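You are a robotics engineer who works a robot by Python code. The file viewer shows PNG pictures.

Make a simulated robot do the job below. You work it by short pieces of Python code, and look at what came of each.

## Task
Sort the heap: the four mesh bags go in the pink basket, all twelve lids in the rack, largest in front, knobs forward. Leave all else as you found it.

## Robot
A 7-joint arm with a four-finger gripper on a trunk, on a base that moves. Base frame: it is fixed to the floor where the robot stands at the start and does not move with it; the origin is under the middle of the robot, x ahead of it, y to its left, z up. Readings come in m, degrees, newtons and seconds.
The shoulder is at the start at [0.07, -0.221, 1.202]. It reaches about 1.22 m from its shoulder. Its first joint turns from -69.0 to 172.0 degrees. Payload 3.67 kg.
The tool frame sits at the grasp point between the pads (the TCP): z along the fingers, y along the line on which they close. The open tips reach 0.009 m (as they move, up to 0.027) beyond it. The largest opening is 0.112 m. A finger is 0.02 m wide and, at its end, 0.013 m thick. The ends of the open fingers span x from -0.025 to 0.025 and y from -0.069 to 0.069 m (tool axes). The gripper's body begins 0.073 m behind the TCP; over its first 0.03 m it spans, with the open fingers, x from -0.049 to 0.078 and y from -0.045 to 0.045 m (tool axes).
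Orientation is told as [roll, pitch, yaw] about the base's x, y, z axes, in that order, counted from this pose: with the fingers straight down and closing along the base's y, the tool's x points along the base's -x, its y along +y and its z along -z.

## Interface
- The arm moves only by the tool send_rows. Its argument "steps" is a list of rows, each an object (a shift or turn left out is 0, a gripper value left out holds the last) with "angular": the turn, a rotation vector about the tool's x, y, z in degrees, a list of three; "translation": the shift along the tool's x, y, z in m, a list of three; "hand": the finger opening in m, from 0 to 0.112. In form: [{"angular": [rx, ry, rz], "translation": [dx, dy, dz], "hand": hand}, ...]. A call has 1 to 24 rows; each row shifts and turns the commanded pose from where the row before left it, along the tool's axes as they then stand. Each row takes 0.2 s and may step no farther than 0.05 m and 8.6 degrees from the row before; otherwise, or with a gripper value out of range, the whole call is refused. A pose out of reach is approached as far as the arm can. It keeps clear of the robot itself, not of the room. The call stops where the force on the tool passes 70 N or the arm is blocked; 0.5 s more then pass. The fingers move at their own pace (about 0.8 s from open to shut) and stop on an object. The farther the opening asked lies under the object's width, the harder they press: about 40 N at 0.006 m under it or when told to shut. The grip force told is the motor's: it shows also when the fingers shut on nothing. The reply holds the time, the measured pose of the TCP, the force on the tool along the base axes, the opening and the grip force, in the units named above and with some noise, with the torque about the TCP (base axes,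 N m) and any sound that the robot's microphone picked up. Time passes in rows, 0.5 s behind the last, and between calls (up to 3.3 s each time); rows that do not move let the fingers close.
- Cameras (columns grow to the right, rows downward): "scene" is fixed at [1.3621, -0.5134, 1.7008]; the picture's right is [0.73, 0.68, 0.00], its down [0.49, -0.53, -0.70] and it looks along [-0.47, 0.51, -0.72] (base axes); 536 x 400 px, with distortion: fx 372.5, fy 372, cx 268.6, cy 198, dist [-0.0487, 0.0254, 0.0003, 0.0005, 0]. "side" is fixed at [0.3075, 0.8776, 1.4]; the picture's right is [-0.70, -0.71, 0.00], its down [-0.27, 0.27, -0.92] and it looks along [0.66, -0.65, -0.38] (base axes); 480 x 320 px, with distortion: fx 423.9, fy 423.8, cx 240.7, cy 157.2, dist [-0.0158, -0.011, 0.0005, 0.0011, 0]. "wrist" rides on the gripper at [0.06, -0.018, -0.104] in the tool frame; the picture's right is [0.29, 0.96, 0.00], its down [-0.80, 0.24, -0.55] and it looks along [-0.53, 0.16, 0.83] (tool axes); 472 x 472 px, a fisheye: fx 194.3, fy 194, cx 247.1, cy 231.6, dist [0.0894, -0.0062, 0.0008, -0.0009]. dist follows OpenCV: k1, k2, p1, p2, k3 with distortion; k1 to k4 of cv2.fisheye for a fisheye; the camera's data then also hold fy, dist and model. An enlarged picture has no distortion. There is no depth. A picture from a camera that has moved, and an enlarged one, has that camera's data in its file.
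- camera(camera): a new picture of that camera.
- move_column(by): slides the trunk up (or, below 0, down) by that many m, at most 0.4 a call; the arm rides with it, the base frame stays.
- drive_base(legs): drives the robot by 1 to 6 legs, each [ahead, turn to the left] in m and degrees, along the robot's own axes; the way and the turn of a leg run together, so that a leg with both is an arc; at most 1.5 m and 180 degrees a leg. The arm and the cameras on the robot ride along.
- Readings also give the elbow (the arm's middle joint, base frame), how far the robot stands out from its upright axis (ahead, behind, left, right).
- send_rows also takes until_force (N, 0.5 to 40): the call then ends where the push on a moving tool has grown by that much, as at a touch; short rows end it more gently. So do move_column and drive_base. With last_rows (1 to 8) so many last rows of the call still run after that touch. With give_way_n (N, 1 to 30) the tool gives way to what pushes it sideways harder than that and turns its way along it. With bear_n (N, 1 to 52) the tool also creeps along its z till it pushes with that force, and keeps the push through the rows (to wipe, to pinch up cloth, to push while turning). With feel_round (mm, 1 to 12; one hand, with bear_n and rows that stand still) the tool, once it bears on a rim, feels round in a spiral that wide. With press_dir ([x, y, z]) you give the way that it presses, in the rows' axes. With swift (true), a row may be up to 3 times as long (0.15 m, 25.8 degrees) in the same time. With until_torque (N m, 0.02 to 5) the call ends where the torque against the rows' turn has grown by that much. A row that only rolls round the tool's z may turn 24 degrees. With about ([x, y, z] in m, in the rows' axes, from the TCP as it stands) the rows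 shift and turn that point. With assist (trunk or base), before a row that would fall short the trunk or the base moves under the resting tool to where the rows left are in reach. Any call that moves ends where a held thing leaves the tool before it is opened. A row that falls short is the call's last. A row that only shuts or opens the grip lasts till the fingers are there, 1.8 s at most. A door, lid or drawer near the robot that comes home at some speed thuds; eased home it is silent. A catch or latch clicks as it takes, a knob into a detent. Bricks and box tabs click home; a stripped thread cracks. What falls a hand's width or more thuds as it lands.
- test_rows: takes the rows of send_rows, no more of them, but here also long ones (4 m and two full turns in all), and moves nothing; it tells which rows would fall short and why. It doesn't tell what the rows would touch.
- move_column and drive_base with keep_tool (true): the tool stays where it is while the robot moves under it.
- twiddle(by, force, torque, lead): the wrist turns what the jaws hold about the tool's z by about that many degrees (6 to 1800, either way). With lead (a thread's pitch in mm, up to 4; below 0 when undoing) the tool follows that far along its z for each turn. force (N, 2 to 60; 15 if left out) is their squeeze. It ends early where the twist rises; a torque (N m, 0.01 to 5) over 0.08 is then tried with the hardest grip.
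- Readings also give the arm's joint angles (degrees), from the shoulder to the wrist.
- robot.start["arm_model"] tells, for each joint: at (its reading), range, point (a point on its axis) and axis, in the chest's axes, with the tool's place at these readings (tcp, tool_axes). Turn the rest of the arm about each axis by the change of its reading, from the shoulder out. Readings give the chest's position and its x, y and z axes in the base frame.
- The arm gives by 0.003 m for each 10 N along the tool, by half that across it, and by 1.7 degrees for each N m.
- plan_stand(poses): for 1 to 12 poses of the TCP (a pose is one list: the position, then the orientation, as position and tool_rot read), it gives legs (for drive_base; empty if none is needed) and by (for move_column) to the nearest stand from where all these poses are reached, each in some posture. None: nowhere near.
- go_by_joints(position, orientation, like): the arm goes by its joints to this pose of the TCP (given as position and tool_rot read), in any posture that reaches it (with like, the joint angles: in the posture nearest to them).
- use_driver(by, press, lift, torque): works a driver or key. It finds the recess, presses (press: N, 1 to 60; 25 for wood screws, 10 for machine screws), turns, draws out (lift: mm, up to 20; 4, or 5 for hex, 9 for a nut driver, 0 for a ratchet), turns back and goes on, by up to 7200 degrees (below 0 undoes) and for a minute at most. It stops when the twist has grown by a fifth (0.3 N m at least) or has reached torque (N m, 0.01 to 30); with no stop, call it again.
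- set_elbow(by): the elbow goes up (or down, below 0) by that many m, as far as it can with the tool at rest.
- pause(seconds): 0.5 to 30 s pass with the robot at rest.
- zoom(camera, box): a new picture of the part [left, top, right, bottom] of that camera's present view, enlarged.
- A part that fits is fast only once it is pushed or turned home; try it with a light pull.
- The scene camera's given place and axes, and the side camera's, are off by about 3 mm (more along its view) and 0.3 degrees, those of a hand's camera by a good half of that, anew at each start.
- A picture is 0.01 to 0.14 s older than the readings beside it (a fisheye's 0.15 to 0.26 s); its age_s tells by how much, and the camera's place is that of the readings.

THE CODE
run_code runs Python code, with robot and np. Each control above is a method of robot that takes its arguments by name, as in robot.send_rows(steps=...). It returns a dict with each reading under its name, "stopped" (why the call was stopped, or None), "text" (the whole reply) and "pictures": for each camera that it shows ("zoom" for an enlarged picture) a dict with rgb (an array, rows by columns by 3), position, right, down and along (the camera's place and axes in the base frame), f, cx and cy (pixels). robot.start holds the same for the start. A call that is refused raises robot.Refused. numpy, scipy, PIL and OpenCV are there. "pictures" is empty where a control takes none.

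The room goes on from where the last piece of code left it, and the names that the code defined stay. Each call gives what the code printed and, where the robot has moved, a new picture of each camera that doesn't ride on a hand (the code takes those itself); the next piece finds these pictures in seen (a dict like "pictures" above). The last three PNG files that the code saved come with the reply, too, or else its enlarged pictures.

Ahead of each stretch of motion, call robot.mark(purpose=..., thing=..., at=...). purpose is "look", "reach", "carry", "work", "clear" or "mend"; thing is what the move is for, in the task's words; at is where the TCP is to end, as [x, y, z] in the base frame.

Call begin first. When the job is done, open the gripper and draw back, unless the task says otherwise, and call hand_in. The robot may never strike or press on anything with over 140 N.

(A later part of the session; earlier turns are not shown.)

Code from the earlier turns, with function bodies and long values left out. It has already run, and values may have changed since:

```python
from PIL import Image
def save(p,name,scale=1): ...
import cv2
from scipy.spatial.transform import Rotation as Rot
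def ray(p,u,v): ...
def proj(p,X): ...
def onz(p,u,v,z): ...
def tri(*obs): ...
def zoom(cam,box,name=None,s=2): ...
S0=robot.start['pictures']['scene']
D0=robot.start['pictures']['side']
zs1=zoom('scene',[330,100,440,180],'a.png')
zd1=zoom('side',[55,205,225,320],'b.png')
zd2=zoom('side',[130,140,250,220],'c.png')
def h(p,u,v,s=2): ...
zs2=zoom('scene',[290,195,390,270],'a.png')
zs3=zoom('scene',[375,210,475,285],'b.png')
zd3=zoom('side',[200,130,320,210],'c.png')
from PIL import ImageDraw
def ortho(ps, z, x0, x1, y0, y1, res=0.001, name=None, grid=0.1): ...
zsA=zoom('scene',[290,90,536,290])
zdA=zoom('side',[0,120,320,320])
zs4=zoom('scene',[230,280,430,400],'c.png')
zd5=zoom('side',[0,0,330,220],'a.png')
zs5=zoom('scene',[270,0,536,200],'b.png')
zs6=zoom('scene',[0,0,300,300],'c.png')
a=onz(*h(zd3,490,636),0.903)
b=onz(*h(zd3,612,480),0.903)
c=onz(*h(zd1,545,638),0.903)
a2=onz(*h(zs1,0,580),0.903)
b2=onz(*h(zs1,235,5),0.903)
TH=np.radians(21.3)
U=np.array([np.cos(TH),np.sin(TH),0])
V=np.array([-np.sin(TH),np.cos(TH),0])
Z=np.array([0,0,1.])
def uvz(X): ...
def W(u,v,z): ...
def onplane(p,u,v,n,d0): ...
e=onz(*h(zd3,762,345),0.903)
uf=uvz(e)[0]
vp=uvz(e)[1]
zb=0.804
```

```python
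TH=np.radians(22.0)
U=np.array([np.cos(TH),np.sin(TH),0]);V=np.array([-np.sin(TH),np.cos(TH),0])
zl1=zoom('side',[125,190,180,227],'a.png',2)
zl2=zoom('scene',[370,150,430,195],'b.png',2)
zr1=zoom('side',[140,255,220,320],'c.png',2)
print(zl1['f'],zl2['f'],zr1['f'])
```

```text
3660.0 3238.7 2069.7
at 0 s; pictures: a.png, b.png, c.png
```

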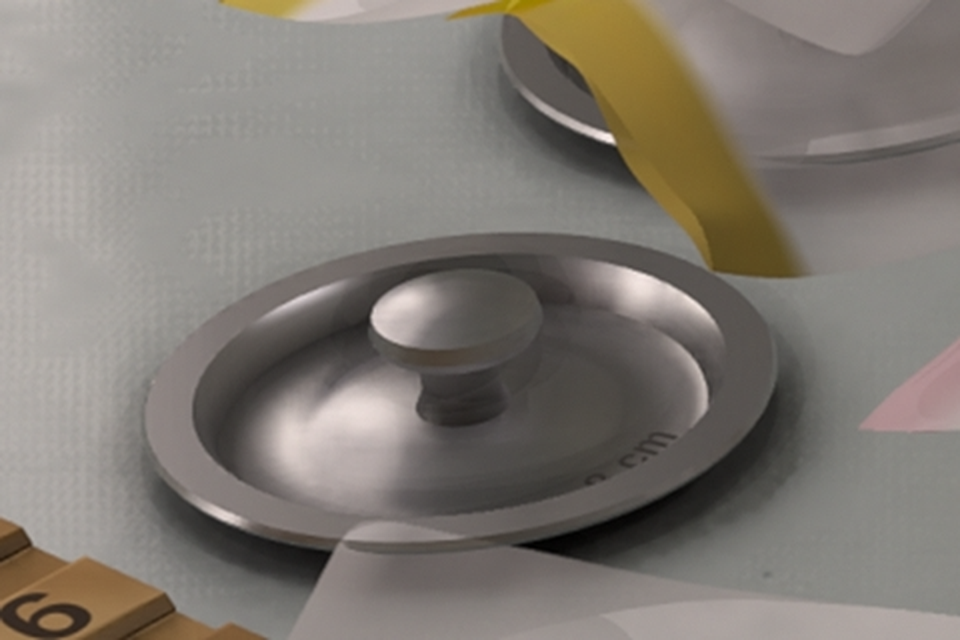

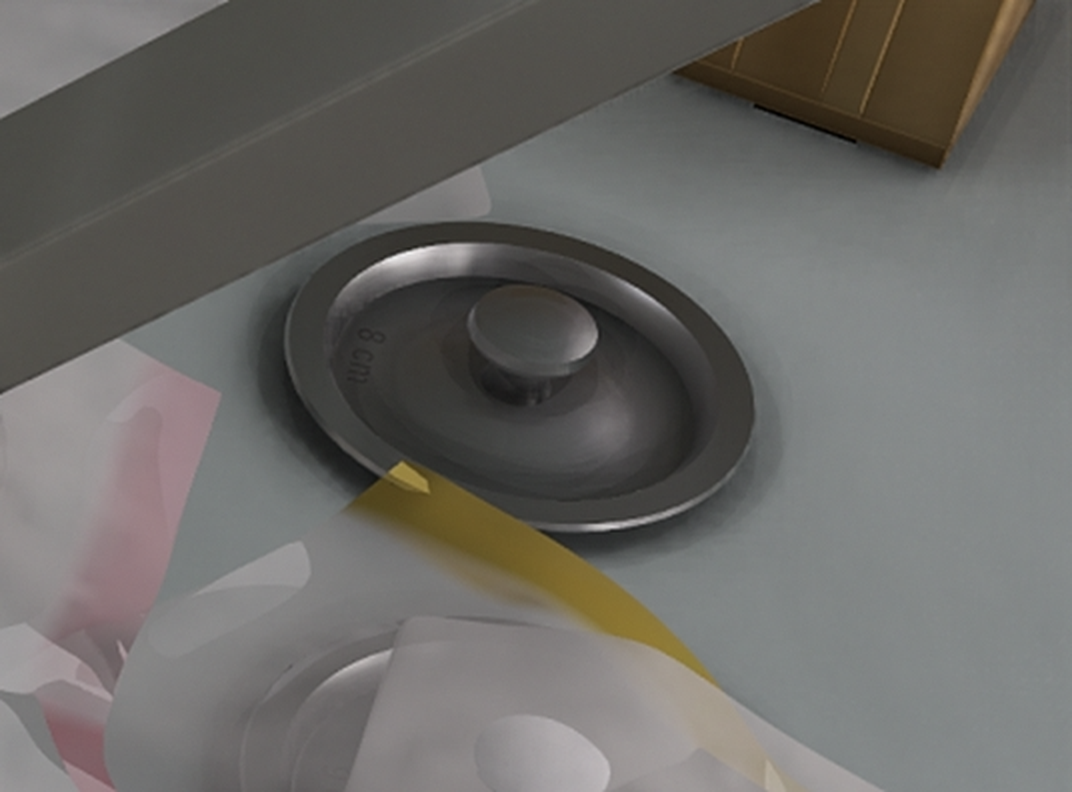

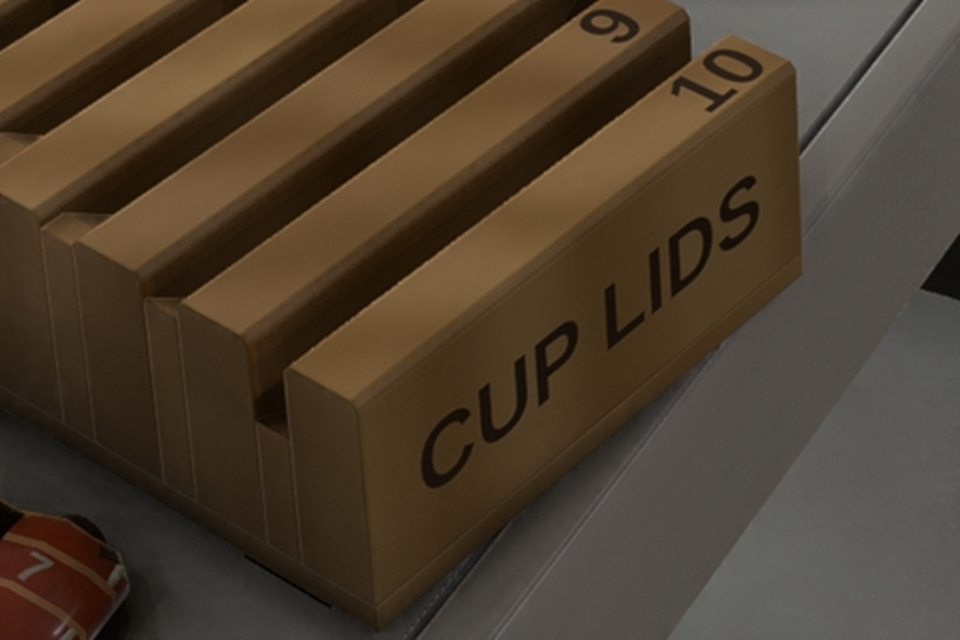

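```python
from scipy.optimize import least_squares
def fitcirc(obs,x0,fixz=None):
    def res(q):
        z=fixz if fixz is not None else q[3]
        return [np.linalg.norm(onz(*o,z)[:2]-q[:2])-q[2] for o in obs]
    s=least_squares(res,x0); return s.x,np.abs(s.fun).max()
rim=[h(zl1,*q) for q in [(147,412),(776,360),(520,233),(300,272),(700,272),(240,516),(600,516),(440,541)]]+[h(zl2,*q) for q in [(286,345),(755,405),(465,222),(660,270),(340,254),(590,524),(700,492),(340,428)]]
print('rim',fitcirc(rim,[1.06,0.42,0.04,0.91]))
rimi=[h(zl1,*q) for q in [(194,412),(724,358),(510,253),(430,516),(600,483)]]+[h(zl2,*q) for q in [(323,345),(717,402),(470,243),(580,501)]]
print('rim inner',fitcirc(rimi,[1.06,0.42,0.04,0.91]))
cap=[h(zl1,*q) for q in [(371,318),(542,305),(450,350),(465,270)]]+[h(zl2,*q) for q in [(468,322),(598,333),(540,363),(525,286)]]
print('cap',fitcirc(cap,[1.06,0.42,0.01,0.92]))
c=np.array([1.0633,0.4238])
for z in [0.902,0.904,0.906,0.908,0.91,0.912,0.914,0.916,0.918,0.92]:
    print(z,proj(zl1,[c[0]-0.0099,c[1]+0.0059,z])*2+.5,proj(zl1,[c[0]-0.0047,c[1]+0.0028,z])*2+.5)
# rack side planes
RA=np.radians(9.35);RX=np.array([np.cos(RA),np.sin(RA),0]);RY=np.array([-np.sin(RA),np.cos(RA),0])
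def rk(X): return np.array([X@RX,X@RY,X[2]])
print(rk(np.array([0.7793,0.4834,0.9048])),rk(np.array([0.7796,0.4831,0.9497])),rk(np.array([0.7619,0.5903,0.951])))
for q in [(358,408),(350,400),(292,371),(284,374),(287,437),(257,421),(248,343),(241,336),(184,304),(177,308),(178,318),(146,301),(139,279),(133,271),(80,240),(73,245),(41,228),(378,630),(376,610)]:
    print(q,rk(onplane(*h(zr1,*q),RY,0.4585)))
for q in [(88,188),(92,184),(122,195),(127,199),(125,234),(143,239),(147,210),(152,205),(183,213),(190,222),(189,229),(210,233),(72,288)]:
    print(q,rk(onplane(*h(zs1,*q),RY,0.3503)))
```

```text
rim (array([1.0633, 0.4243, 0.0414, 0.9085]), np.float64(0.0012232192868455866))
rim inner (array([1.0635, 0.4237, 0.0352, 0.9085]), np.float64(0.000549272479246278))
cap (array([1.0632, 0.4236, 0.0111, 0.9194]), np.float64(0.0006567116125014757))
0.902 [[471.0986 466.416 ]] [[468.8729 443.8472]]
0.904 [[469.8912 453.2966]] [[467.6704 430.7832]]
0.906 [[468.6819 440.1566]] [[466.4661 417.6987]]
0.908 [[467.4707 426.9958]] [[465.2599 404.5938]]
0.91 [[466.2575 413.8143]] [[464.0518 391.4682]]
0.912 [[465.0425 400.612 ]] [[462.8418 378.3221]]
0.914 [[463.8255 387.3889]] [[461.6299 365.1554]]
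0.916 [[462.6066 374.1449]] [[460.4161 351.9679]]
0.918 [[461.3858 360.8799]] [[459.2004 338.7597]]
0.92 [[460.163  347.5939]] [[457.9828 325.5308]]
[0.8475 0.3504 0.9048] [0.8477 0.35   0.9497] [0.8477 0.4587 0.951 ]
(358, 408) [0.8481 0.4585 0.948 ]
(350, 400) [0.8499 0.4585 0.9487]
(292, 371) [0.863  0.4585 0.9479]
(284, 374) [0.865  0.4585 0.9463]
(287, 437) [0.8657 0.4585 0.9331]
(257, 421) [0.8727 0.4585 0.9328]
(248, 343) [0.8731 0.4585 0.9485]
(241, 336) [0.8747 0.4585 0.9492]
(184, 304) [0.8881 0.4585 0.9491]
(177, 308) [0.89   0.4585 0.9474]
(178, 318) [0.89   0.4585 0.9454]
(146, 301) [0.8977 0.4585 0.9451]
(139, 279) [0.8989 0.4585 0.949 ]
(133, 271) [0.9002 0.4585 0.95  ]
(80, 240) [0.9132 0.4585 0.9502]
(73, 245) [0.9152 0.4585 0.9483]
(41, 228) [0.9232 0.4585 0.948 ]
(378, 630) [0.8478 0.4585 0.9028]
(376, 610) [0.8478 0.4585 0.9069]
(88, 188) [0.8472 0.3503 0.9493]
(92, 184) [0.8485 0.3503 0.9515]
(122, 195) [0.8607 0.3503 0.9513]
(127, 199) [0.8629 0.3503 0.9503]
(125, 234) [0.8644 0.3503 0.9356]
(143, 239) [0.8717 0.3503 0.9361]
(147, 210) [0.8712 0.3503 0.9486]
(152, 205) [0.8728 0.3503 0.9514]
(183, 213) [0.8851 0.3503 0.9525]
(190, 222) [0.8883 0.3503 0.9498]
(189, 229) [0.8884 0.3503 0.9468]
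(210, 233) [0.8966 0.3503 0.9482]
(72, 288) [0.8472 0.3503 0.9046]
at 0 s; pictures: none, as the robot has not moved
```

```python
zh=zoom('scene',[0,20,130,200],'a.png',2)
zh2=zoom('scene',[0,90,120,200],'b.png',2)
w0=robot.camera(camera='wrist')['pictures']['wrist']
zw=zoom('wrist',[60,130,430,340],'c.png',2)
print({a:b for a,b in zw.items() if a!='rgb'})
tcp=np.array(robot.start['position'])
for dz in [0,0.073,0.103,0.1665,0.2215]:
    print(dz,proj(zh,tcp+[0,0,dz])*2+.5,proj(zh2,tcp+[0,0,dz])*2+.5, zh['f']*2/((tcp+[0,0,dz]-zh['position'])@zh['along']))
```

```text
{'position': array([ 0.5257, -0.3781,  1.2244]), 'right': array([-0.2909,  0.9567,  0.0002]), 'down': array([0.7956, 0.2418, 0.5555]), 'along': array([ 0.5314,  0.1617, -0.8315]), 'f': 169.2, 'cx': 240.5, 'cy': 230.5, 'age_s': 0.192}
0 [[353.4894 678.6316]] [[579.8786 606.2418]] 1847.8244859926149
0.073 [[298.2478 571.9048]] [[489.2518 431.1504]] 1967.1829796734944
0.103 [[273.4204 523.938 ]] [[448.5209 352.4583]] 2020.8268507230728
0.1665 [[216.129  413.2508]] [[354.5312 170.8697]] 2144.6144227053574
0.2215 [[160.5162 305.8068]] [[263.2953  -5.3983]] 2264.774988686769
at 0 s; pictures: a.png, b.png, c.png
```

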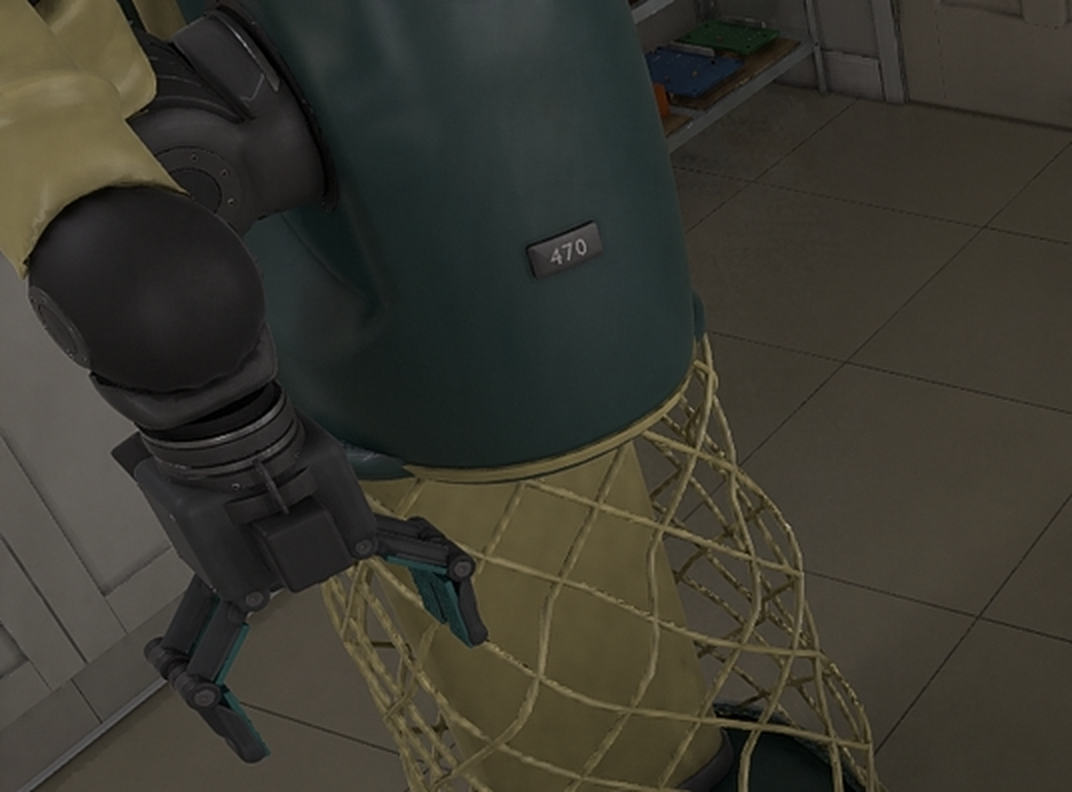

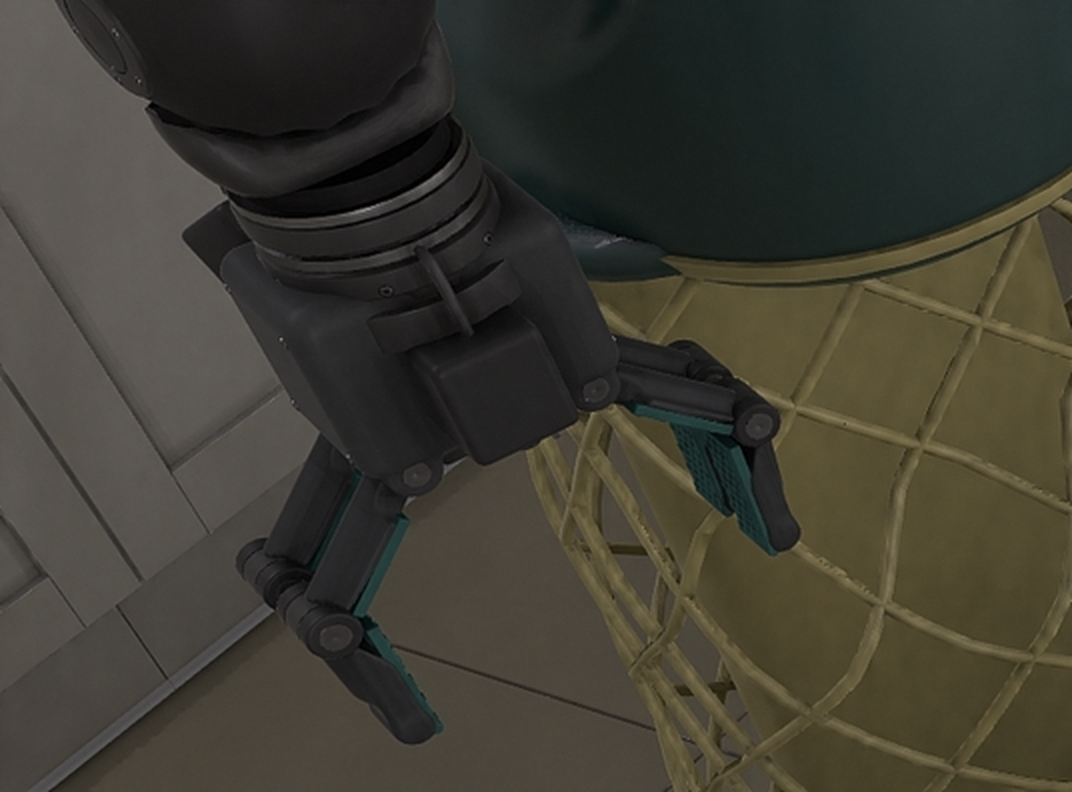

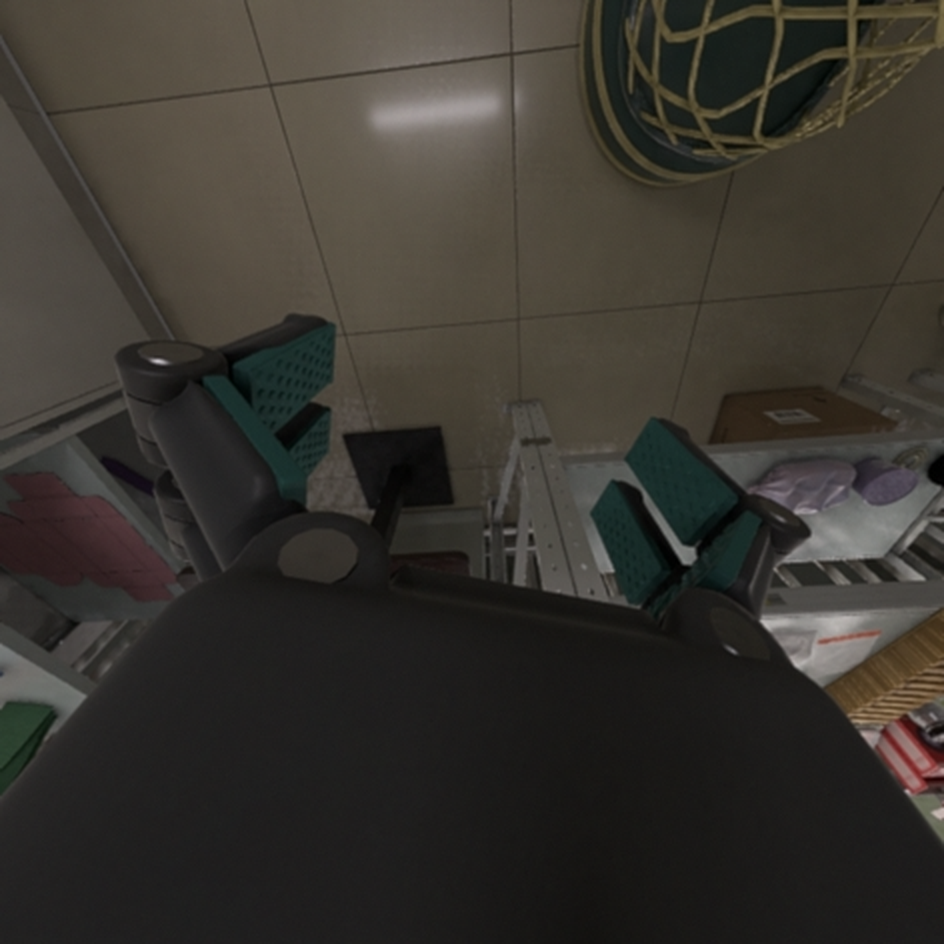

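```python
R0=np.diag([-1.,1,-1])
def rpy2R(r): return Rot.from_euler('xyz',r,degrees=True).as_matrix()@R0
def R2rpy(R): return Rot.from_matrix(R@R0.T).as_euler('xyz',degrees=True)
st=robot.start
Rt=rpy2R(st['tool_rot']);pt=np.array(st['position'])
def tool(X): return Rt.T@(X-pt)
def ontool(o,ax,val): return tool(onplane(*o,Rt[:,ax],Rt[:,ax]@pt+val))
for n,q in [('baseL',(418,477)),('baseR',(595,391)),('knL',(337,636)),('knR',(759,425)),('tipL',(441,730)),('tipR',(772,556))]:
    print(n,ontool(h(zh2,*q),0,-0.026))
for n,q in [('padtip L +x',(334,324)),('pad L',(333,380)),('pad L2',(330,408)),('pad L2',(329,450)),('pad R',(652,418)),('padR',(626,460)),('padR2',(613,480)),('padR2',(591,515))]:
    print(n,ontool(h(zw,*q),1,-0.056 if q[0]<400 else 0.056))
for n,q in [('baseL',(318,555)),('baseR',(740,635)),('knL',(168,352)),('knR',(780,515))]:
    print(n,ontool(h(zw,*q),0,0.027))
```

```text
baseL [-0.026  -0.0285 -0.0862]
baseR [-0.026   0.0269 -0.0867]
knL [-0.026  -0.069  -0.0498]
knR [-0.026   0.0682 -0.0497]
tipL [-0.026  -0.0579 -0.0022]
tipR [-0.026   0.0553 -0.0018]
padtip L +x [ 0.0265 -0.056   0.0037]
pad L [ 0.0075 -0.056   0.0057]
pad L2 [-0.0026 -0.056   0.0044]
pad L2 [-0.0215 -0.056   0.0059]
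pad R [0.0253 0.056  0.0076]
padR [0.0064 0.056  0.0071]
padR2 [-0.0039  0.056   0.0072]
padR2 [-0.0238  0.056   0.0069]
baseL [ 0.027  -0.0287 -0.0788]
baseR [ 0.027   0.0273 -0.0789]
knL [ 0.027  -0.0696 -0.0416]
knR [ 0.027   0.0666 -0.0426]
at 0 s; pictures: none, as the robot has not moved
```

```python
zb1=zoom('scene',[355,160,440,228],'a.png',2)
zb2=zoom('scene',[335,138,400,200],'b.png',2)
zb3=zoom('side',[132,168,215,215],'c.png',2)
zb4=zoom('side',[165,185,250,260])
```

```text
at 0 s; pictures: a.png, b.png, c.png
```

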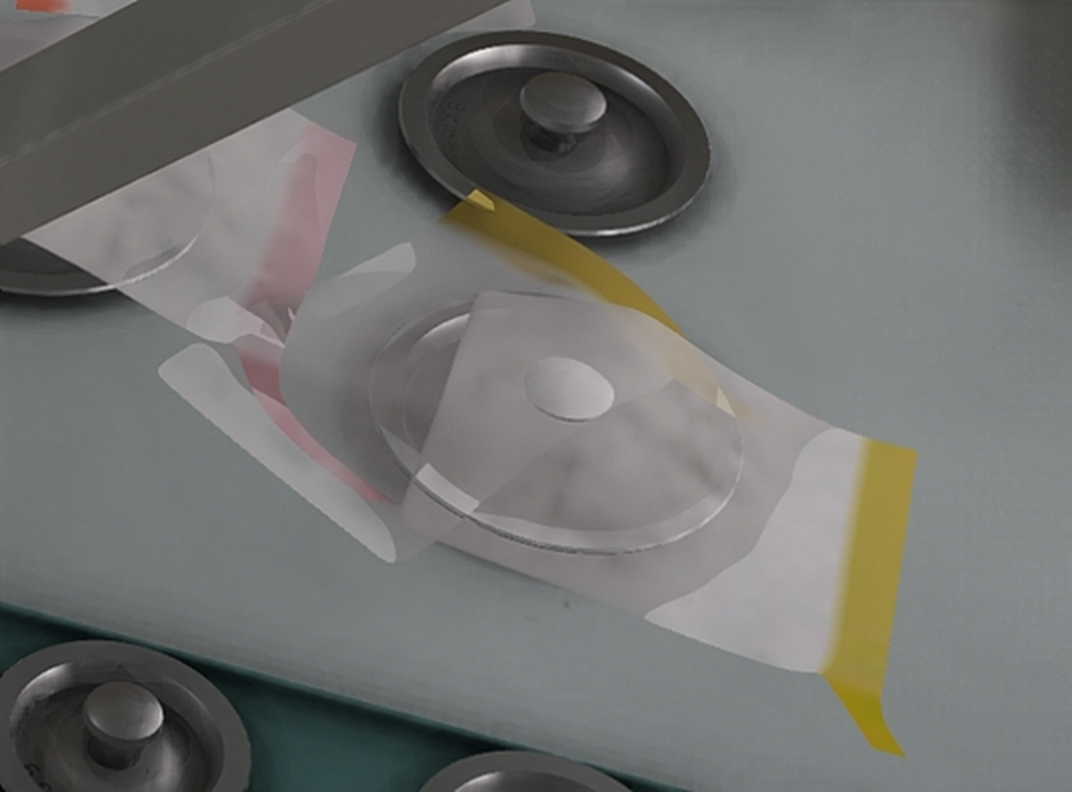

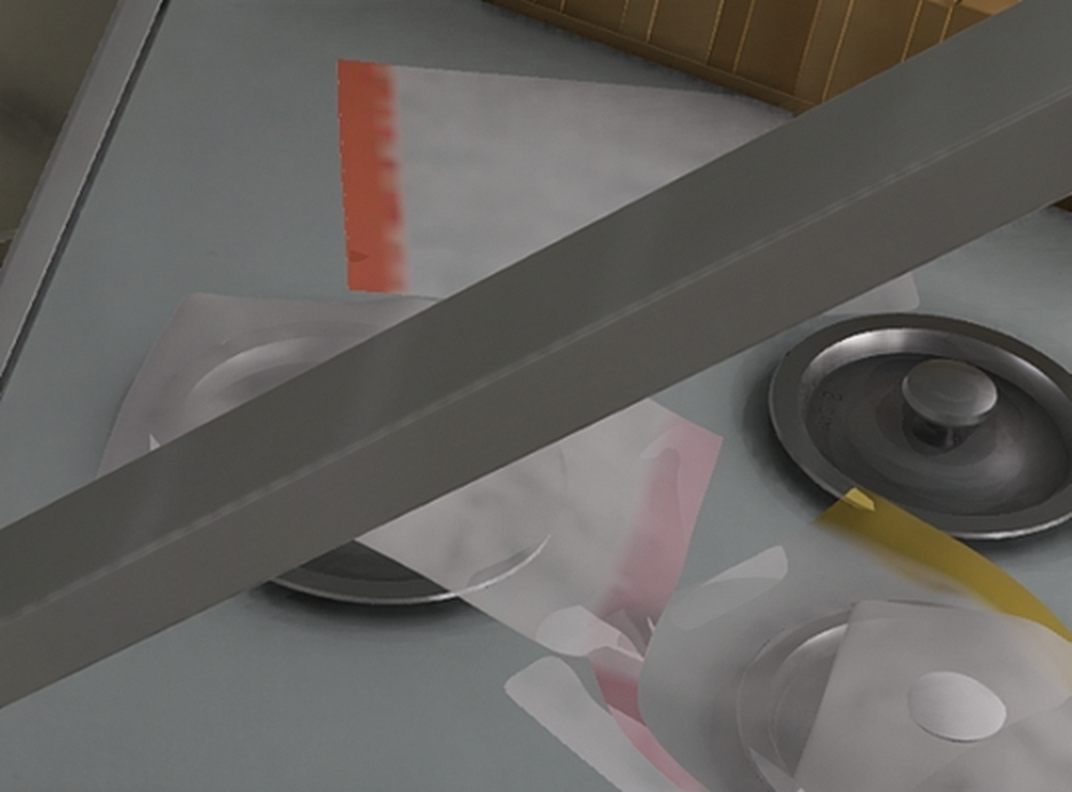

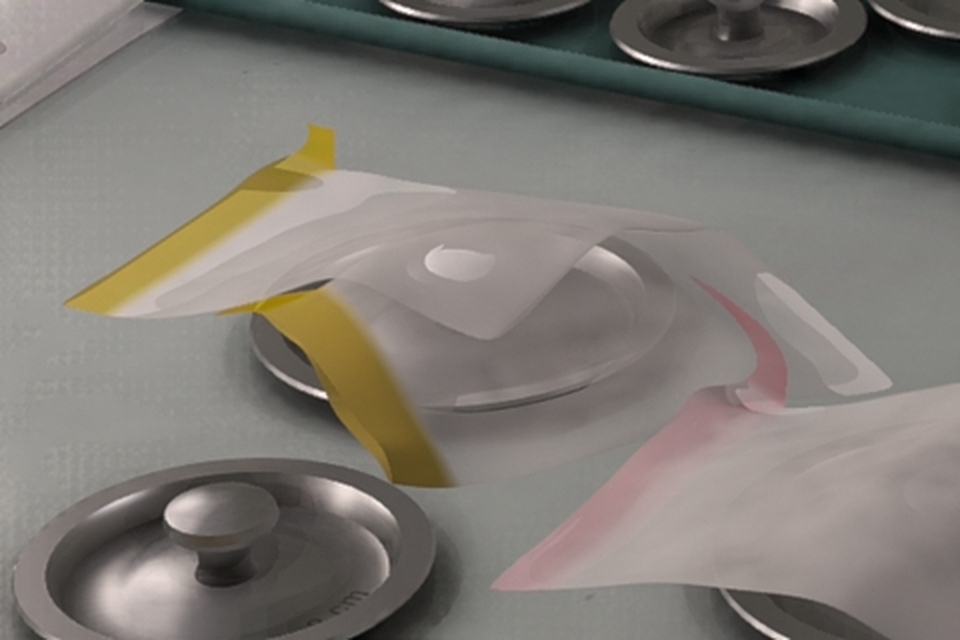

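```python
AM=robot.start['arm_model'];Q0=np.array(AM['at']);PT=np.array(AM['point']);AX=np.array(AM['axis']);AX/=np.linalg.norm(AX,axis=1)[:,None]
LIM=np.array(AM['range']);T0=np.array(AM['tcp']);TA=np.array(AM['tool_axes']).T
TA=Rot.from_matrix(TA).as_matrix()
def rod(a,t):
    K=np.array([[0,-a[2],a[1]],[a[2],0,-a[0]],[-a[1],a[0],0]]);return np.eye(3)+np.sin(t)*K+(1-np.cos(t))*K@K
def fk(q,ch):
    # ch=(position, R) of chest
    R=ch[1].copy();t=ch[0].copy();pts=[];axs=[]
    for i in range(7):
        pts.append(R@PT[i]+t);axs.append(R@AX[i])
        Ri=rod(AX[i],np.radians(q[i]-Q0[i]));t=t+R@(PT[i]-Ri@PT[i]);R=R@Ri
    return R@T0+t,R@TA,np.array(pts),np.array(axs)
def chest(u,v,z,hd): return (W(u,v,z),rod(Z,np.radians(hd)))
def chest_of(r): return (np.array(r['chest position']),np.array(r['chest axes']).T)
def jac(p,pts,axs): return np.vstack([np.cross(axs,p-pts).T,axs.T])
def ik(p,R,ch,q0,n=60,qref=None,lim=True):
    q=np.array(q0,float)
    for i in range(n):
        pp,RR,pts,axs=fk(q,ch);e=np.r_[p-pp,Rot.from_matrix(R@RR.T).as_rotvec()*0.3]
        if np.linalg.norm(e)<1e-5 and qref is None: break
        J=jac(pp,pts,axs);J[3:]*=0.3
        Ji=J.T@np.linalg.inv(J@J.T+1e-5*np.eye(6));dq=Ji@e
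        if qref is not None and i<n-8: dq+=(np.eye(7)-Ji@J)@np.radians(qref-q)*0.3
        m=np.abs(dq).max()
        if m>0.3:dq*=0.3/m
        q=q+np.degrees(dq)
        if lim:q=np.clip(q,LIM[:,0],LIM[:,1])
    pp,RR,pts,axs=fk(q,ch)
    return q,np.linalg.norm(np.r_[p-pp,Rot.from_matrix(R@RR.T).as_rotvec()*0.3])
print(fk(Q0,chest_of(st))[0], fk(np.zeros(7),(np.zeros(3),np.eye(3))))
# lids on tray: cap centres
caps={'A':[h(zs2,497,200),h(zd3,412,338)],'B':[h(zs2,768,276),h(zd3,219,301)],'C':[h(zs3,260,220),h(zd2,526,177)],'D':[h(zs3,552,308),h(zd2,356,143)]}
LID={}
for k,o in caps.items():
    X,e=tri(*o);LID[k]=X;print(k,X,uvz(X),e)
zc=np.mean([LID[k][2] for k in 'ABCD'])
for k,o in {'E':h(zd3,602,314),'F':h(zd3,376,264),'G':h(zd3,154,231),'H':h(zd2,517,111),'I':h(zd2,305,79)}.items():
    print(k,uvz(onz(*o,zc)),uvz(onz(*o,zc-0.002)))
X,e=tri(h(zb1,569,388),h(zb3,460,262));print('L9',X,uvz(X),e)
print('L9 rim',fitcirc([h(zb1,*q) for q in [(370,395),(742,460),(590,552),(470,520),(700,528),(440,305)]]+[h(zb3,*q) for q in [(251,340),(300,388),(490,408),(600,375),(675,295)]],[1.12,0.32,0.046,0.908]))
print('L10 rim',fitcirc([h(zb2,*q) for q in [(270,578),(400,601),(500,580),(548,535),(566,480),(300,322),(190,365)]],[0.96,0.32,0.05,0.908],0.9085))
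print('buckets',uvz(onz(*h(zs6,850,435),0.0)),uvz(onz(*h(zs6,860,345),0.2)),uvz(onz(*h(zs6,890,300),0.2)))
print(robot.test_rows(steps=[{'translation':[0.05,0.3,0.0],'angular':[0,0,90]}]))
```

```text
[ 0.5854 -0.3585  1.1218] (array([ 0.0699, -0.2216, -1.2216]), array([[-1.    , -0.0001,  0.0001],
       [-0.0001,  1.    , -0.0005],
       [-0.0001, -0.0005, -1.    ]]), array([[ 0.0698, -0.1357,  0.0001],
       [ 0.0698, -0.221 ,  0.0001],
       [ 0.0698, -0.221 , -0.1559],
       [ 0.0333, -0.2212, -0.52  ],
       [ 0.0699, -0.2213, -0.6736],
       [ 0.0699, -0.2214, -1.0001],
       [ 0.0698, -0.2215, -1.0551]]), array([[ 0.    , -1.    ,  0.0004],
       [-1.    ,  0.    , -0.0001],
       [ 0.0001, -0.0005, -1.    ],
       [ 0.    ,  1.    , -0.0005],
       [ 0.    , -0.0005, -1.    ],
       [ 0.0001, -1.    ,  0.0006],
       [ 0.0001, -0.0005, -1.    ]]))
A [1.0314 0.123  0.9239] [ 1.0024 -0.2723  0.9239] [0.001, 0.001]
B [1.0991 0.1493 0.9243] [ 1.075  -0.2733  0.9243] [0.0011, 0.0011]
C [1.1916 0.1875 0.9242] [ 1.175  -0.2725  0.9242] [0.0008, 0.0008]
D [1.2598 0.2121 0.9243] [ 1.2475 -0.2753  0.9243] [0.0008, 0.0008]
E [ 0.9508 -0.3164  0.9242] [ 0.9522 -0.3206  0.9222]
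F [ 1.039  -0.3256  0.9242] [ 1.0408 -0.33    0.9222]
G [ 1.1249 -0.3216  0.9242] [ 1.1271 -0.3259  0.9222]
H [ 1.2101 -0.3271  0.9242] [ 1.2126 -0.3314  0.9222]
I [ 1.3009 -0.3234  0.9242] [ 1.3038 -0.3277  0.9222]
L9 [1.1205 0.3238 0.9193] [ 1.1602 -0.1196  0.9193] [0.0002, 0.0002]
L9 rim (array([1.1202, 0.3238, 0.0469, 0.9076]), np.float64(0.0013337824779397628))
L10 rim (array([0.9634, 0.3118, 0.0517, 0.908 ]), np.float64(0.0007440290714997369))
buckets [0.6778 0.9871 0.    ] [0.649  1.1188 0.2   ] [0.6707 1.3578 0.2   ]
{'stopped': None, 'text': 'every row is in reach', 'every row is in reach': '', 'pictures': {}}
at 0 s; pictures: scene, side
```

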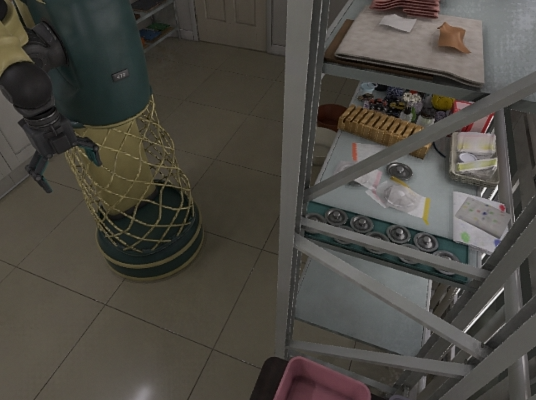

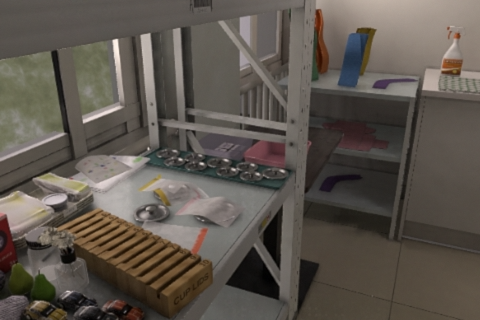

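```python
def linefit(obsA,obsB):
    # line along U seen in two cameras -> (v,z)
    A=[];b=[]
    for o in obsA+obsB:
        p,d=ray(*o);n=np.cross(d,U);A.append([n@V,n@Z]);b.append(n@p)
    return np.linalg.lstsq(np.array(A),np.array(b),rcond=None)[0]
print('bar top-left edge',linefit([h(zs2,135,232),h(zs2,1060,497)],[h(zd5,475,351),h(zd5,828,402)]))
print('bar 2',linefit([h(zs4,650,0),h(zs4,1060,92)],[h(zd5,548,320),h(zd5,828,365)]))
print('tray lip',linefit([h(zs2,240,62),h(zs2,1060,287)],[h(zd3,0,340),h(zd3,610,456)]))
print('post corner',uvz(onz(*h(zd3,762,345),0.903)),uvz(onz(*h(zd3,682,312),0.91)))
def frame(z,x):
    z=z/np.linalg.norm(z);x=x-z*(x@z);x/=np.linalg.norm(x);return np.stack([x,np.cross(z,x),z],1)
def dirh(deg): return np.cos(np.radians(deg))*U+np.sin(np.radians(deg))*V   # azimuth in shelf frame
def Rpick(az,a):
    t=dirh(az);a=np.radians(a);return frame(-np.cos(a)*Z-np.sin(a)*t,t)
def Rplace(a):
    a=np.radians(a);return frame(np.cos(a)*RX-np.sin(a)*Z,Z)
def RK(x,y,z): return RX*x+RY*y+Z*z
def boxd(P,lo,hi):
    return np.linalg.norm(np.maximum(np.maximum(np.array(lo)-P,P-np.array(hi)),0),axis=-1)
BOX={'upper':([0.90,-0.37,1.345],[1.4,1.2,1.5]),'board':([0.90,-0.37,0.84],[1.4,1.2,0.903]),'post':([0.893,-0.43,0],[0.945,-0.357,2.2]),
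 'side':([0.9,-0.43,0.9],[1.42,-0.365,2.2]),'table':([0.94,-1.4,0],[1.6,-0.62,0.74]),'clutter':([0.92,0.27,0.9],[1.4,1.0,1.06]),'trays':([1.29,0.0,0.9],[1.45,0.4,0.99]),'back':([1.42,-1.5,0],[1.6,1.2,2.2])}
MU=np.stack([U,V,Z],1)
def armclear(q,ch):
    p,R,pts,axs=fk(q,ch);S,E,Wr=pts[1],pts[3],pts[5]
    t=np.linspace(0,1,14)[:,None]
    P=np.vstack([S+(E-S)*t,E+(Wr-E)*t]);r=np.r_[np.full(14,0.08),np.linspace(0.08,0.055,14)]
    Pu=P@MU;out={k:(boxd(Pu,*b)-r).min() for k,b in BOX.items()}
    Pr=np.stack([P@RX,P@RY,P[:,2]],1);out['rack']=(boxd(Pr,[0.847,0.35,0.9],[1.167,0.459,0.954])-r).min()
    k=min(out,key=out.get);return k,round(float(out[k]),3)
def swivels(p,R,ch,n=24):
    sols=[];rng=np.random.default_rng(0)
    for i in range(n):
        q0=rng.uniform(LIM[:,0],LIM[:,1]);q,e=ik(p,R,ch,q0,n=50)
        if e<1e-3: sols.append(q)
    return sols
import time
ch=chest(0.33,0.02,0.85,22)
for nm,p,R in [('pickA',W(1.0,-0.255,0.945),Rpick(90,8)),('pickI',W(1.3,-0.305,0.945),Rpick(90,8)),('slot12',RK(1.11,0.404,0.99),Rplace(10)),('slot1',RK(0.835,0.404,0.99),Rplace(4))]:
    s=swivels(p,R,ch);print(nm)
    for q in sorted(s,key=lambda q:fk(q,ch)[2][3][2]): print('  ',q.round(0),uvz(fk(q,ch)[2][3]).round(2),armclear(q,ch))
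```

```text
bar top-left edge [-0.3808  0.996 ]
bar 2 [-0.457   1.0119]
tray lip [-0.2378  0.9119]
post corner [ 0.9053 -0.3586  0.903 ] [ 0.9354 -0.3595  0.91  ]
pickA
   [114.  51.  94. 103. 106. 115. -35.] [ 0.72 -0.58  1.  ] ('post', -0.065)
   [114.  51.  94. 103. 106. 115. -35.] [ 0.72 -0.58  1.  ] ('post', -0.065)
   [ 114.   51.   94.  103.  -74. -115.  145.] [ 0.72 -0.58  1.  ] ('post', -0.065)
   [149.  42.  47. 103. 123.  91. -47.] [ 0.63 -0.53  1.18] ('post', -0.026)
   [153.  39.  40. 103. -53. -86. 130.] [ 0.61 -0.51  1.21] ('post', -0.017)
   [ -23.  145. -147.  103.  132.   82.  -53.] [ 0.6  -0.48  1.24] ('post', -0.007)
   [ 161.  -23.  -25.  103. -157.   66. -117.] [ 0.59 -0.01  1.3 ] ('upper', 0.077)
   [166.  15.  10. 103. 153.  68. -72.] [ 0.56 -0.33  1.33] ('post', 0.043)
   [167.   6.   3. 103. 164.  64. -82.] [ 0.55 -0.25  1.35] ('post', 0.065)
   [167.   5.   2. 103. -15. -64.  98.] [ 0.55 -0.25  1.35] ('post', 0.066)
pickI
   [ 105.   25.  103.   43. -103. -115.  106.] [ 0.87 -0.39  0.98] ('post', -0.078)
   [109.  25.  89.  44.  89. 110. -73.] [ 0.86 -0.39  1.01] ('post', -0.077)
   [124.  19.  44.  43. -53. -95. 102.] [ 0.83 -0.35  1.11] ('post', -0.057)
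   [ 124.  -10.  -43.   44. -148.   89. -110.] [ 0.84 -0.13  1.12] ('side', 0.036)
   [ 128.   -5.  -27.   44. -164.   87. -104.] [ 0.83 -0.17  1.14] ('side', 0.036)
   [130.   9.  11.  44. 158.  87. -89.] [ 0.82 -0.27  1.15] ('post', 0.007)
   [130.   7.   5.  44. 164.  87. -91.] [ 0.82 -0.26  1.16] ('post', 0.021)
   [130.   5.   2.  43. -13. -86.  88.] [ 0.82 -0.25  1.16] ('post', 0.028)
slot12
   [ 60. -15. 147.  98. -34.  95.  31.] [ 0.85 -0.04  0.63] ('board', -0.067)
   [  64.  -10.  142.   98.  152.  -99. -144.] [ 0.87 -0.09  0.65] ('board', -0.067)
   [  72.   -2.  132.   98.  164. -103. -132.] [ 0.9  -0.16  0.71] ('board', -0.068)
   [ 91.  10. 109.  98.  10. 105.  73.] [ 0.92 -0.25  0.87] ('board', -0.08)
   [  97.   11.  103.   98. -164. -103. -101.] [ 0.91 -0.27  0.92] ('board', -0.066)
   [109.  12.  89.  98.  29.  98.  91.] [ 0.89 -0.28  1.01] ('post', -0.0)
   [ 138.    2.   55.   98. -125.  -76.  -64.] [ 0.76 -0.19  1.23] ('clutter', 0.016)
   [160. -23.  26.  98.  75.  43. 133.] [0.59 0.02 1.28] ('clutter', 0.016)
slot1
   [ 54. -23. 129. 120. -53. 115.  23.] [0.79 0.03 0.6 ] ('board', 0.096)
   [  55.  -23.  129.  120.  127. -115. -157.] [0.79 0.03 0.6 ] ('board', 0.096)
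   [  55.  -23.  129.  120.  127. -115. -157.] [0.79 0.03 0.6 ] ('board', 0.096)
   [ 132.    1.   81.  120. -127. -115.  -60.] [ 0.79 -0.17  1.19] ('upper', 0.107)
   [132.   1.  81. 120.  53. 115. 120.] [ 0.79 -0.17  1.19] ('upper', 0.107)
at 0 s; pictures: none, as the robot has not moved
```

```python
from scipy.interpolate import PchipInterpolator, CubicSpline
from scipy.spatial.transform import Slerp
def path(wps,step=0.045,astep=8.0,smooth=0.06,ease=True):
    # wps: list of (p,R[,hand]); rounded polyline, resampled
    P=np.array([w[0] for w in wps]);Rs=Rot.from_matrix([w[1] for w in wps])
    c=[0]
    for i in range(1,len(wps)):
        c.append(c[-1]+max(np.linalg.norm(P[i]-P[i-1])/step,np.degrees((Rs[i-1].inv()*Rs[i]).magnitude())/astep,1e-3))
    c=np.array(c);N=max(int(c[-1]*20),40);s=np.linspace(0,c[-1],N)
    Pd=np.stack([np.interp(s,c,P[:,k]) for k in range(3)],1);Qd=Slerp(c,Rs)(s).as_quat()
    for i in range(1,N):
        if Qd[i]@Qd[i-1]<0:Qd[i]*=-1
    w=int(smooth/step/(s[1]-s[0]))
    if w>0 and len(wps)>2:
        P2=Pd.copy();Q2=Qd.copy()
        for i in range(N):
            k=min(w,i,N-1-i);P2[i]=Pd[i-k:i+k+1].mean(0);Q2[i]=Qd[i-k:i+k+1].mean(0)
        Pd,Qd=P2,Q2
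    Rd=Rot.from_quat(Qd)
    dl=np.maximum(np.linalg.norm(np.diff(Pd,axis=0),axis=1)/step,np.degrees((Rd[:-1].inv()*Rd[1:]).magnitude())/astep)+1e-9
    L=np.r_[0,np.cumsum(dl)];tot=L[-1]
    if ease and tot>2:
        n=int(np.ceil(tot+1.0));wts=np.ones(n);wts[0]=0.55;wts[-1]=0.45
    else:
        n=max(1,int(np.ceil(tot)));wts=np.ones(n)
    t=np.minimum(np.cumsum(wts)/wts.sum()*tot,tot)
    Po=np.stack([np.interp(t,L,Pd[:,k]) for k in range(3)],1);Ro=Slerp(L,Rd)(t).as_matrix();so=np.interp(t,L,s)
    return [(Po[i],Ro[i],np.interp(so[i],c,np.arange(len(wps)))) for i in range(n)]
def track(poses,ch,q,qref=None,gain=0.0):
    out=[]
    for w in poses:
        p,R=w[0],w[1]
        if gain:
            pp,RR,pts,axs=fk(q,ch);J=jac(pp,pts,axs);Nn=np.eye(7)-np.linalg.pinv(J)@J
            q=q+Nn@(qref-q)*gain
        q,e=ik(p,R,ch,q,n=25);out.append((q,e))
    return out
def Rdown(az=0,tilt=0):
    # camera on robot side, fingers leaning forward along az by tilt
    t=dirh(az);a=np.radians(tilt);return frame(-np.cos(a)*Z+np.sin(a)*t,-t)
def simtour(bu,bv,bz,hd,gain=0,qref=None,verbose=False,bags=True,lids=True):
    ch=chest(bu,bv,bz,hd);q=Q0.copy();p0,Rr,_,_=fk(q,ch);res=[]
    segs=[]
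    if bags:
        Y=(W(1.225,-0.115,0.93),Rdown(0,0));Pk=(W(1.0,0.03,0.93),Rdown(0,0));B=(W(1.08,-0.75,0.9),Rdown(-35,35))
        m1=(W(0.86,-0.15,1.06),Rdown(0,35));m2=(W(0.76,-0.40,1.05),Rdown(-15,30));m3=(W(0.88,-0.65,1.02),Rdown(-35,35))
        segs+=[[(p0,Rr),(W(0.78,-0.15,1.0),Rdown(0,15)),(W(1.2,-0.115,1.0),Rdown(0,0)),Y],[Y,(W(1.18,-0.115,1.06),Rdown(0,35)),m1,m2,m3,B],[B,m3,m2,m1,Pk],[Pk,m1,m2,m3,B],[B,m3,m2,m1]]
        last=m1
    else: last=(p0,Rr)
    if lids:
        for (lu,lv),sx in [((1.0,-0.255),1.11),((1.25,-0.255),1.04),((0.95,-0.305),0.96),((1.3,-0.305),0.91),((1.0,-0.07),0.815)]:
            a=(W(lu,lv,0.95),Rpick(90,8));a2=(W(lu,lv+0.03,1.01),Rpick(90,8));b=(RK(sx,0.404,0.99),Rplace(10));b2=(RK(sx-0.02,0.39,1.06),Rplace(10))
            segs+=[[last,a2,a],[a,a2,b2,b]];last=b2
    worst=9;err=0;jm=999
    for sgm in segs:
        tr=track(path(sgm),ch,q,qref,gain);q=tr[-1][0]
        cl=min((armclear(t[0],ch) for t in tr),key=lambda c:c[1]);e=max(t[1] for t in tr)
        Qs=np.array([t[0] for t in tr]);mg=np.minimum(Qs-LIM[:,0],LIM[:,1]-Qs).min(0)
        if verbose: print(q.round(0),uvz(fk(q,ch)[2][3]).round(2),cl,round(e,3),mg.round(0),'maxdq',np.abs(np.diff(Qs,axis=0)).max().round(0),len(tr))
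        worst=min(worst,cl[1]);err=max(err,e);jm=min(jm,mg.min())
    return worst,round(err,3),round(jm)
t=time.time()
for s in [(0.30,0.08,0.9,22),(0.30,0.15,0.9,22),(0.33,0.1,0.9,0)]:
    print(s,simtour(*s,verbose=True))
print(time.time()-t)
```

```text
[136.  -1.   2.  63.  -1. -74.   2.] [ 0.75 -0.13  1.25] ('upper', 0.0) 0.208 [  0.  22. 142.  10. 140.  40. 164.] maxdq 9.0 17
[132.  11. -57.  77.  61. -41. -45.] [ 0.76 -0.27  1.22] ('post', -0.023) 0.31 [  0.   0.  84.   7. 103.  46. 106.] maxdq 40.0 30
[161. -23.  -2. 100.  25. -63.  -6.] [0.56 0.06 1.34] ('post', -0.015) 0.199 [  0.   0.  84.  11. 103.  52. 106.] maxdq 9.0 25
[132.  11. -57.  77.  61. -41. -45.] [ 0.76 -0.27  1.22] ('post', -0.023) 0.198 [  0.   0.  84.  11. 103.  55. 106.] maxdq 10.0 25
[170. -23. -20. 133.  53. -47. -49.] [0.49 0.05 1.37] ('post', -0.015) 0.221 [  0.   0.  84.  11. 103.  61. 106.] maxdq 7.0 19
[154. -20. -30. 101.  25. -62.  58.] [0.62 0.02 1.33] ('upper', 0.029) 0.211 [  0.   0. 117.  13. 114.  49. 113.] maxdq 12.0 14
[155. -23. -15. 113. 164. -20.  71.] [0.61 0.05 1.32] ('upper', 0.024) 0.355 [  0.   0. 117.  31.   0.  47.  80.] maxdq 34.0 19
[128.  21.  33.  54. 134.  87. -77.] [ 0.78 -0.3   1.18] ('post', -0.003) 0.259 [  5.   0. 111.  35.   0.  27.  95.] maxdq 13.0 18
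[168. -23.  -5. 117. 164. -20.  69.] [0.5  0.06 1.36] ('post', 0.007) 0.281 [  0.   0. 111.  27.   0.  27.  95.] maxdq 16.0 19
[163.  41.  21. 107. 127.  78. -60.] [ 0.52 -0.47  1.27] ('post', -0.005) 0.226 [  0.   0. 121.  24.   0.  35. 107.] maxdq 13.0 18
[158.  -9.  42. 116.  64.  65. 139.] [ 0.59 -0.04  1.36] ('post', 0.003) 0.009 [  0.  14. 104.  19.  30.  35.  33.] maxdq 21.0 19
[118.  20.  44.  34. 125.  95. -85.] [ 0.82 -0.29  1.11] ('post', -0.015) 0.0 [  6.  20. 101.  26.  35.  19.  45.] maxdq 24.0 18
[165. -14.  42. 120.  70.  61. 143.] [0.52 0.01 1.37] ('post', -0.017) 0.0 [  0.   9. 101.  22.  35.  18.  29.] maxdq 25.0 19
[143.  30.  48. 101. 128.  82. -40.] [ 0.67 -0.38  1.26] ('upper', 0.036) 0.0 [ 0. 17. 96. 21. 33. 31. 42.] maxdq 18.0 18
[166. -10.  54. 126.  75.  73. 142.] [ 0.51 -0.02  1.39] ('upper', 0.038) 0.001 [ 0. 13. 91. 15. 33. 31. 30.] maxdq 18.0 19
(0.3, 0.08, 0.9, 22) (-0.023, np.float64(0.355), 0)
[132. -13. -30.  63.  31. -78. -20.] [0.77 0.03 1.22] ('upper', 0.018) 0.125 [  0.   0. 116.  12. 125.  35. 122.] maxdq 26.0 16
[129.  18. -59.  67.  61. -45. -43.] [ 0.76 -0.26  1.19] ('post', -0.029) 0.115 [  0.   0.  81.  15. 103.  41. 101.] maxdq 8.0 30
[160. -23.  -9. 102.  28. -63. -15.] [0.57 0.13 1.34] ('post', -0.02) 0.123 [  0.   0.  81.  15. 103.  52. 101.] maxdq 9.0 25
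[129.  18. -59.  67.  61. -45. -43.] [ 0.76 -0.26  1.19] ('post', -0.028) 0.123 [  0.   0.  81.  15. 103.  55. 102.] maxdq 10.0 25
[170. -23. -33. 130.  58. -51. -62.] [0.48 0.11 1.37] ('post', -0.02) 0.137 [  0.   0.  81.  14. 103.  60. 101.] maxdq 6.0 19
[149. -19. -40. 100.  29. -64.  49.] [0.65 0.08 1.31] ('upper', 0.029) 0.13 [  0.   0. 107.  15. 108.  48. 116.] maxdq 12.0 14
[154. -23. -16. 114. 164. -23.  62.] [0.61 0.12 1.32] ('upper', 0.024) 0.278 [  1.   0. 107.  30.   0.  46.  90.] maxdq 29.0 19
[128.  24.  33.  51. 133.  87. -82.] [ 0.77 -0.26  1.17] ('post', 0.029) 0.197 [  6.   0. 112.  33.   0.  26.  90.] maxdq 12.0 18
[166. -23.  -7. 120. 164. -25.  59.] [0.52 0.13 1.36] ('upper', 0.031) 0.214 [  0.   0. 112.  24.   0.  26.  90.] maxdq 17.0 19
[164.  47.  19. 104. 123.  82. -65.] [ 0.5  -0.44  1.24] ('post', -0.001) 0.171 [  0.   0. 122.  22.   0.  32. 107.] maxdq 13.0 18
[154.   3.  43. 122.  56.  72. 136.] [ 0.63 -0.07  1.35] ('post', 0.01) 0.003 [  0.  26. 103.  16.  34.  32.  36.] maxdq 20.0 19
[116.  21.  42.  27. 126.  96. -93.] [ 0.83 -0.23  1.09] ('post', 0.013) 0.0 [  8.  32. 103.  22.  35.  17.  48.] maxdq 25.0 18
[162.  -4.  42. 126.  62.  67. 142.] [ 0.56 -0.01  1.38] ('post', 0.013) 0.0 [  2.  19. 103.  17.  36.  17.  30.] maxdq 27.0 19
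[146.  34.  43. 102. 126.  82. -46.] [ 0.64 -0.34  1.25] ('upper', 0.04) 0.0 [  0.  25. 101.  16.  34.  31.  42.] maxdq 19.0 18
[164.  -3.  52. 133.  69.  75. 143.] [ 0.53 -0.02  1.39] ('upper', 0.041) 0.001 [ 0. 20. 94. 10. 34. 31. 29.] maxdq 17.0 19
(0.3, 0.15, 0.9, 22) (-0.029, np.float64(0.278), 0)
[124.  -7.  44.  47. -32. -85.  14.] [ 0.75 -0.21  1.16] ('upper', 0.031) 0.043 [  0.  16. 101.  16. 122.  29. 136.] maxdq 11.0 20
[127.  40.  40.  66. -73. -51.  31.] [ 0.51 -0.56  1.13] ('upper', 0.017) 0.003 [  0.  18. 102.  19.  83.  36. 125.] maxdq 9.0 30
[137.   5.  61.  92. -41. -73.  45.] [ 0.65 -0.28  1.27] ('upper', 0.084) 0.0 [  0.  28.  86.  19.  83.  42. 120.] maxdq 7.0 25
[127.  40.  40.  66. -73. -51.  31.] [ 0.51 -0.56  1.13] ('upper', 0.084) 0.0 [  0.  31.  86.  19.  83.  43. 120.] maxdq 7.0 25
[161.  35.  55. 123. -64. -54.  53.] [ 0.36 -0.45  1.31] ('post', 0.122) 0.0 [  0.  58.  92.  19.  83.  43. 119.] maxdq 7.0 19
[147.  13.  35.  93. -38. -71. 109.] [ 0.55 -0.33  1.32] ('upper', 0.034) 0.0 [  9.  35.  93.  22. 100.  41.  63.] maxdq 6.0 14
[152. -23.  46.  94.  60.  50. 133.] [ 0.62 -0.01  1.3 ] ('clutter', 0.016) 0.045 [  0.   0. 101.  40.  99.  42.   0.] maxdq 27.0 19
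[115.  -2.  59.  33. 122.  96. -83.] [ 0.77 -0.26  1.1 ] ('post', 0.03) 0.0 [13.  6. 83. 28. 37. 17. 48.] maxdq 29.0 18
[159. -23.  49. 102.  62.  52. 138.] [0.57 0.01 1.33] ('clutter', 0.008) 0.0 [ 6.  0. 83. 28. 37. 17. 34.] maxdq 32.0 19
[160.  -3.   9.  99.  -9. -59.  82.] [ 0.52 -0.18  1.37] ('post', 0.028) 0.077 [ 0.  7. 97. 31. 91. 52. 43.] maxdq 18.0 18
[166. -22.  55. 110.  65.  54. 141.] [0.52 0.03 1.35] ('upper', 0.036) 0.153 [ 0.  1. 91. 24. 97. 52. 12.] maxdq 33.0 19
[107. -13.  58.   2. 120. 103. -99.] [ 0.82 -0.18  1.02] ('post', 0.015) 0.042 [ 1.  8. 83.  0. 37. 10. 42.] maxdq 36.0 18
[ -66.  -22.  -10.    2.   54.   97. -172.] [-0.04  0.22  0.74] ('board', 0.004) 2.077 [ 0.  0. 70.  0. 26.  0.  0.] maxdq 121.0 19
[ -66.  -23.   22.    2.   90.  115. -172.] [-0.02  0.24  0.74] ('board', 0.508) 2.004 [ 0.  0. 74.  0. 27.  0.  0.] maxdq 90.0 18
[ -66.  -23.   -9.    2.   66.  110. -172.] [-0.04  0.22  0.74] ('board', 0.508) 2.032 [ 0.  0. 89.  0. 35.  0.  0.] maxdq 83.0 19
(0.33, 0.1, 0.9, 0) (0.004, np.float64(2.077), 0)
2.5155577659606934
at 0 s; pictures: none, as the robot has not moved
```

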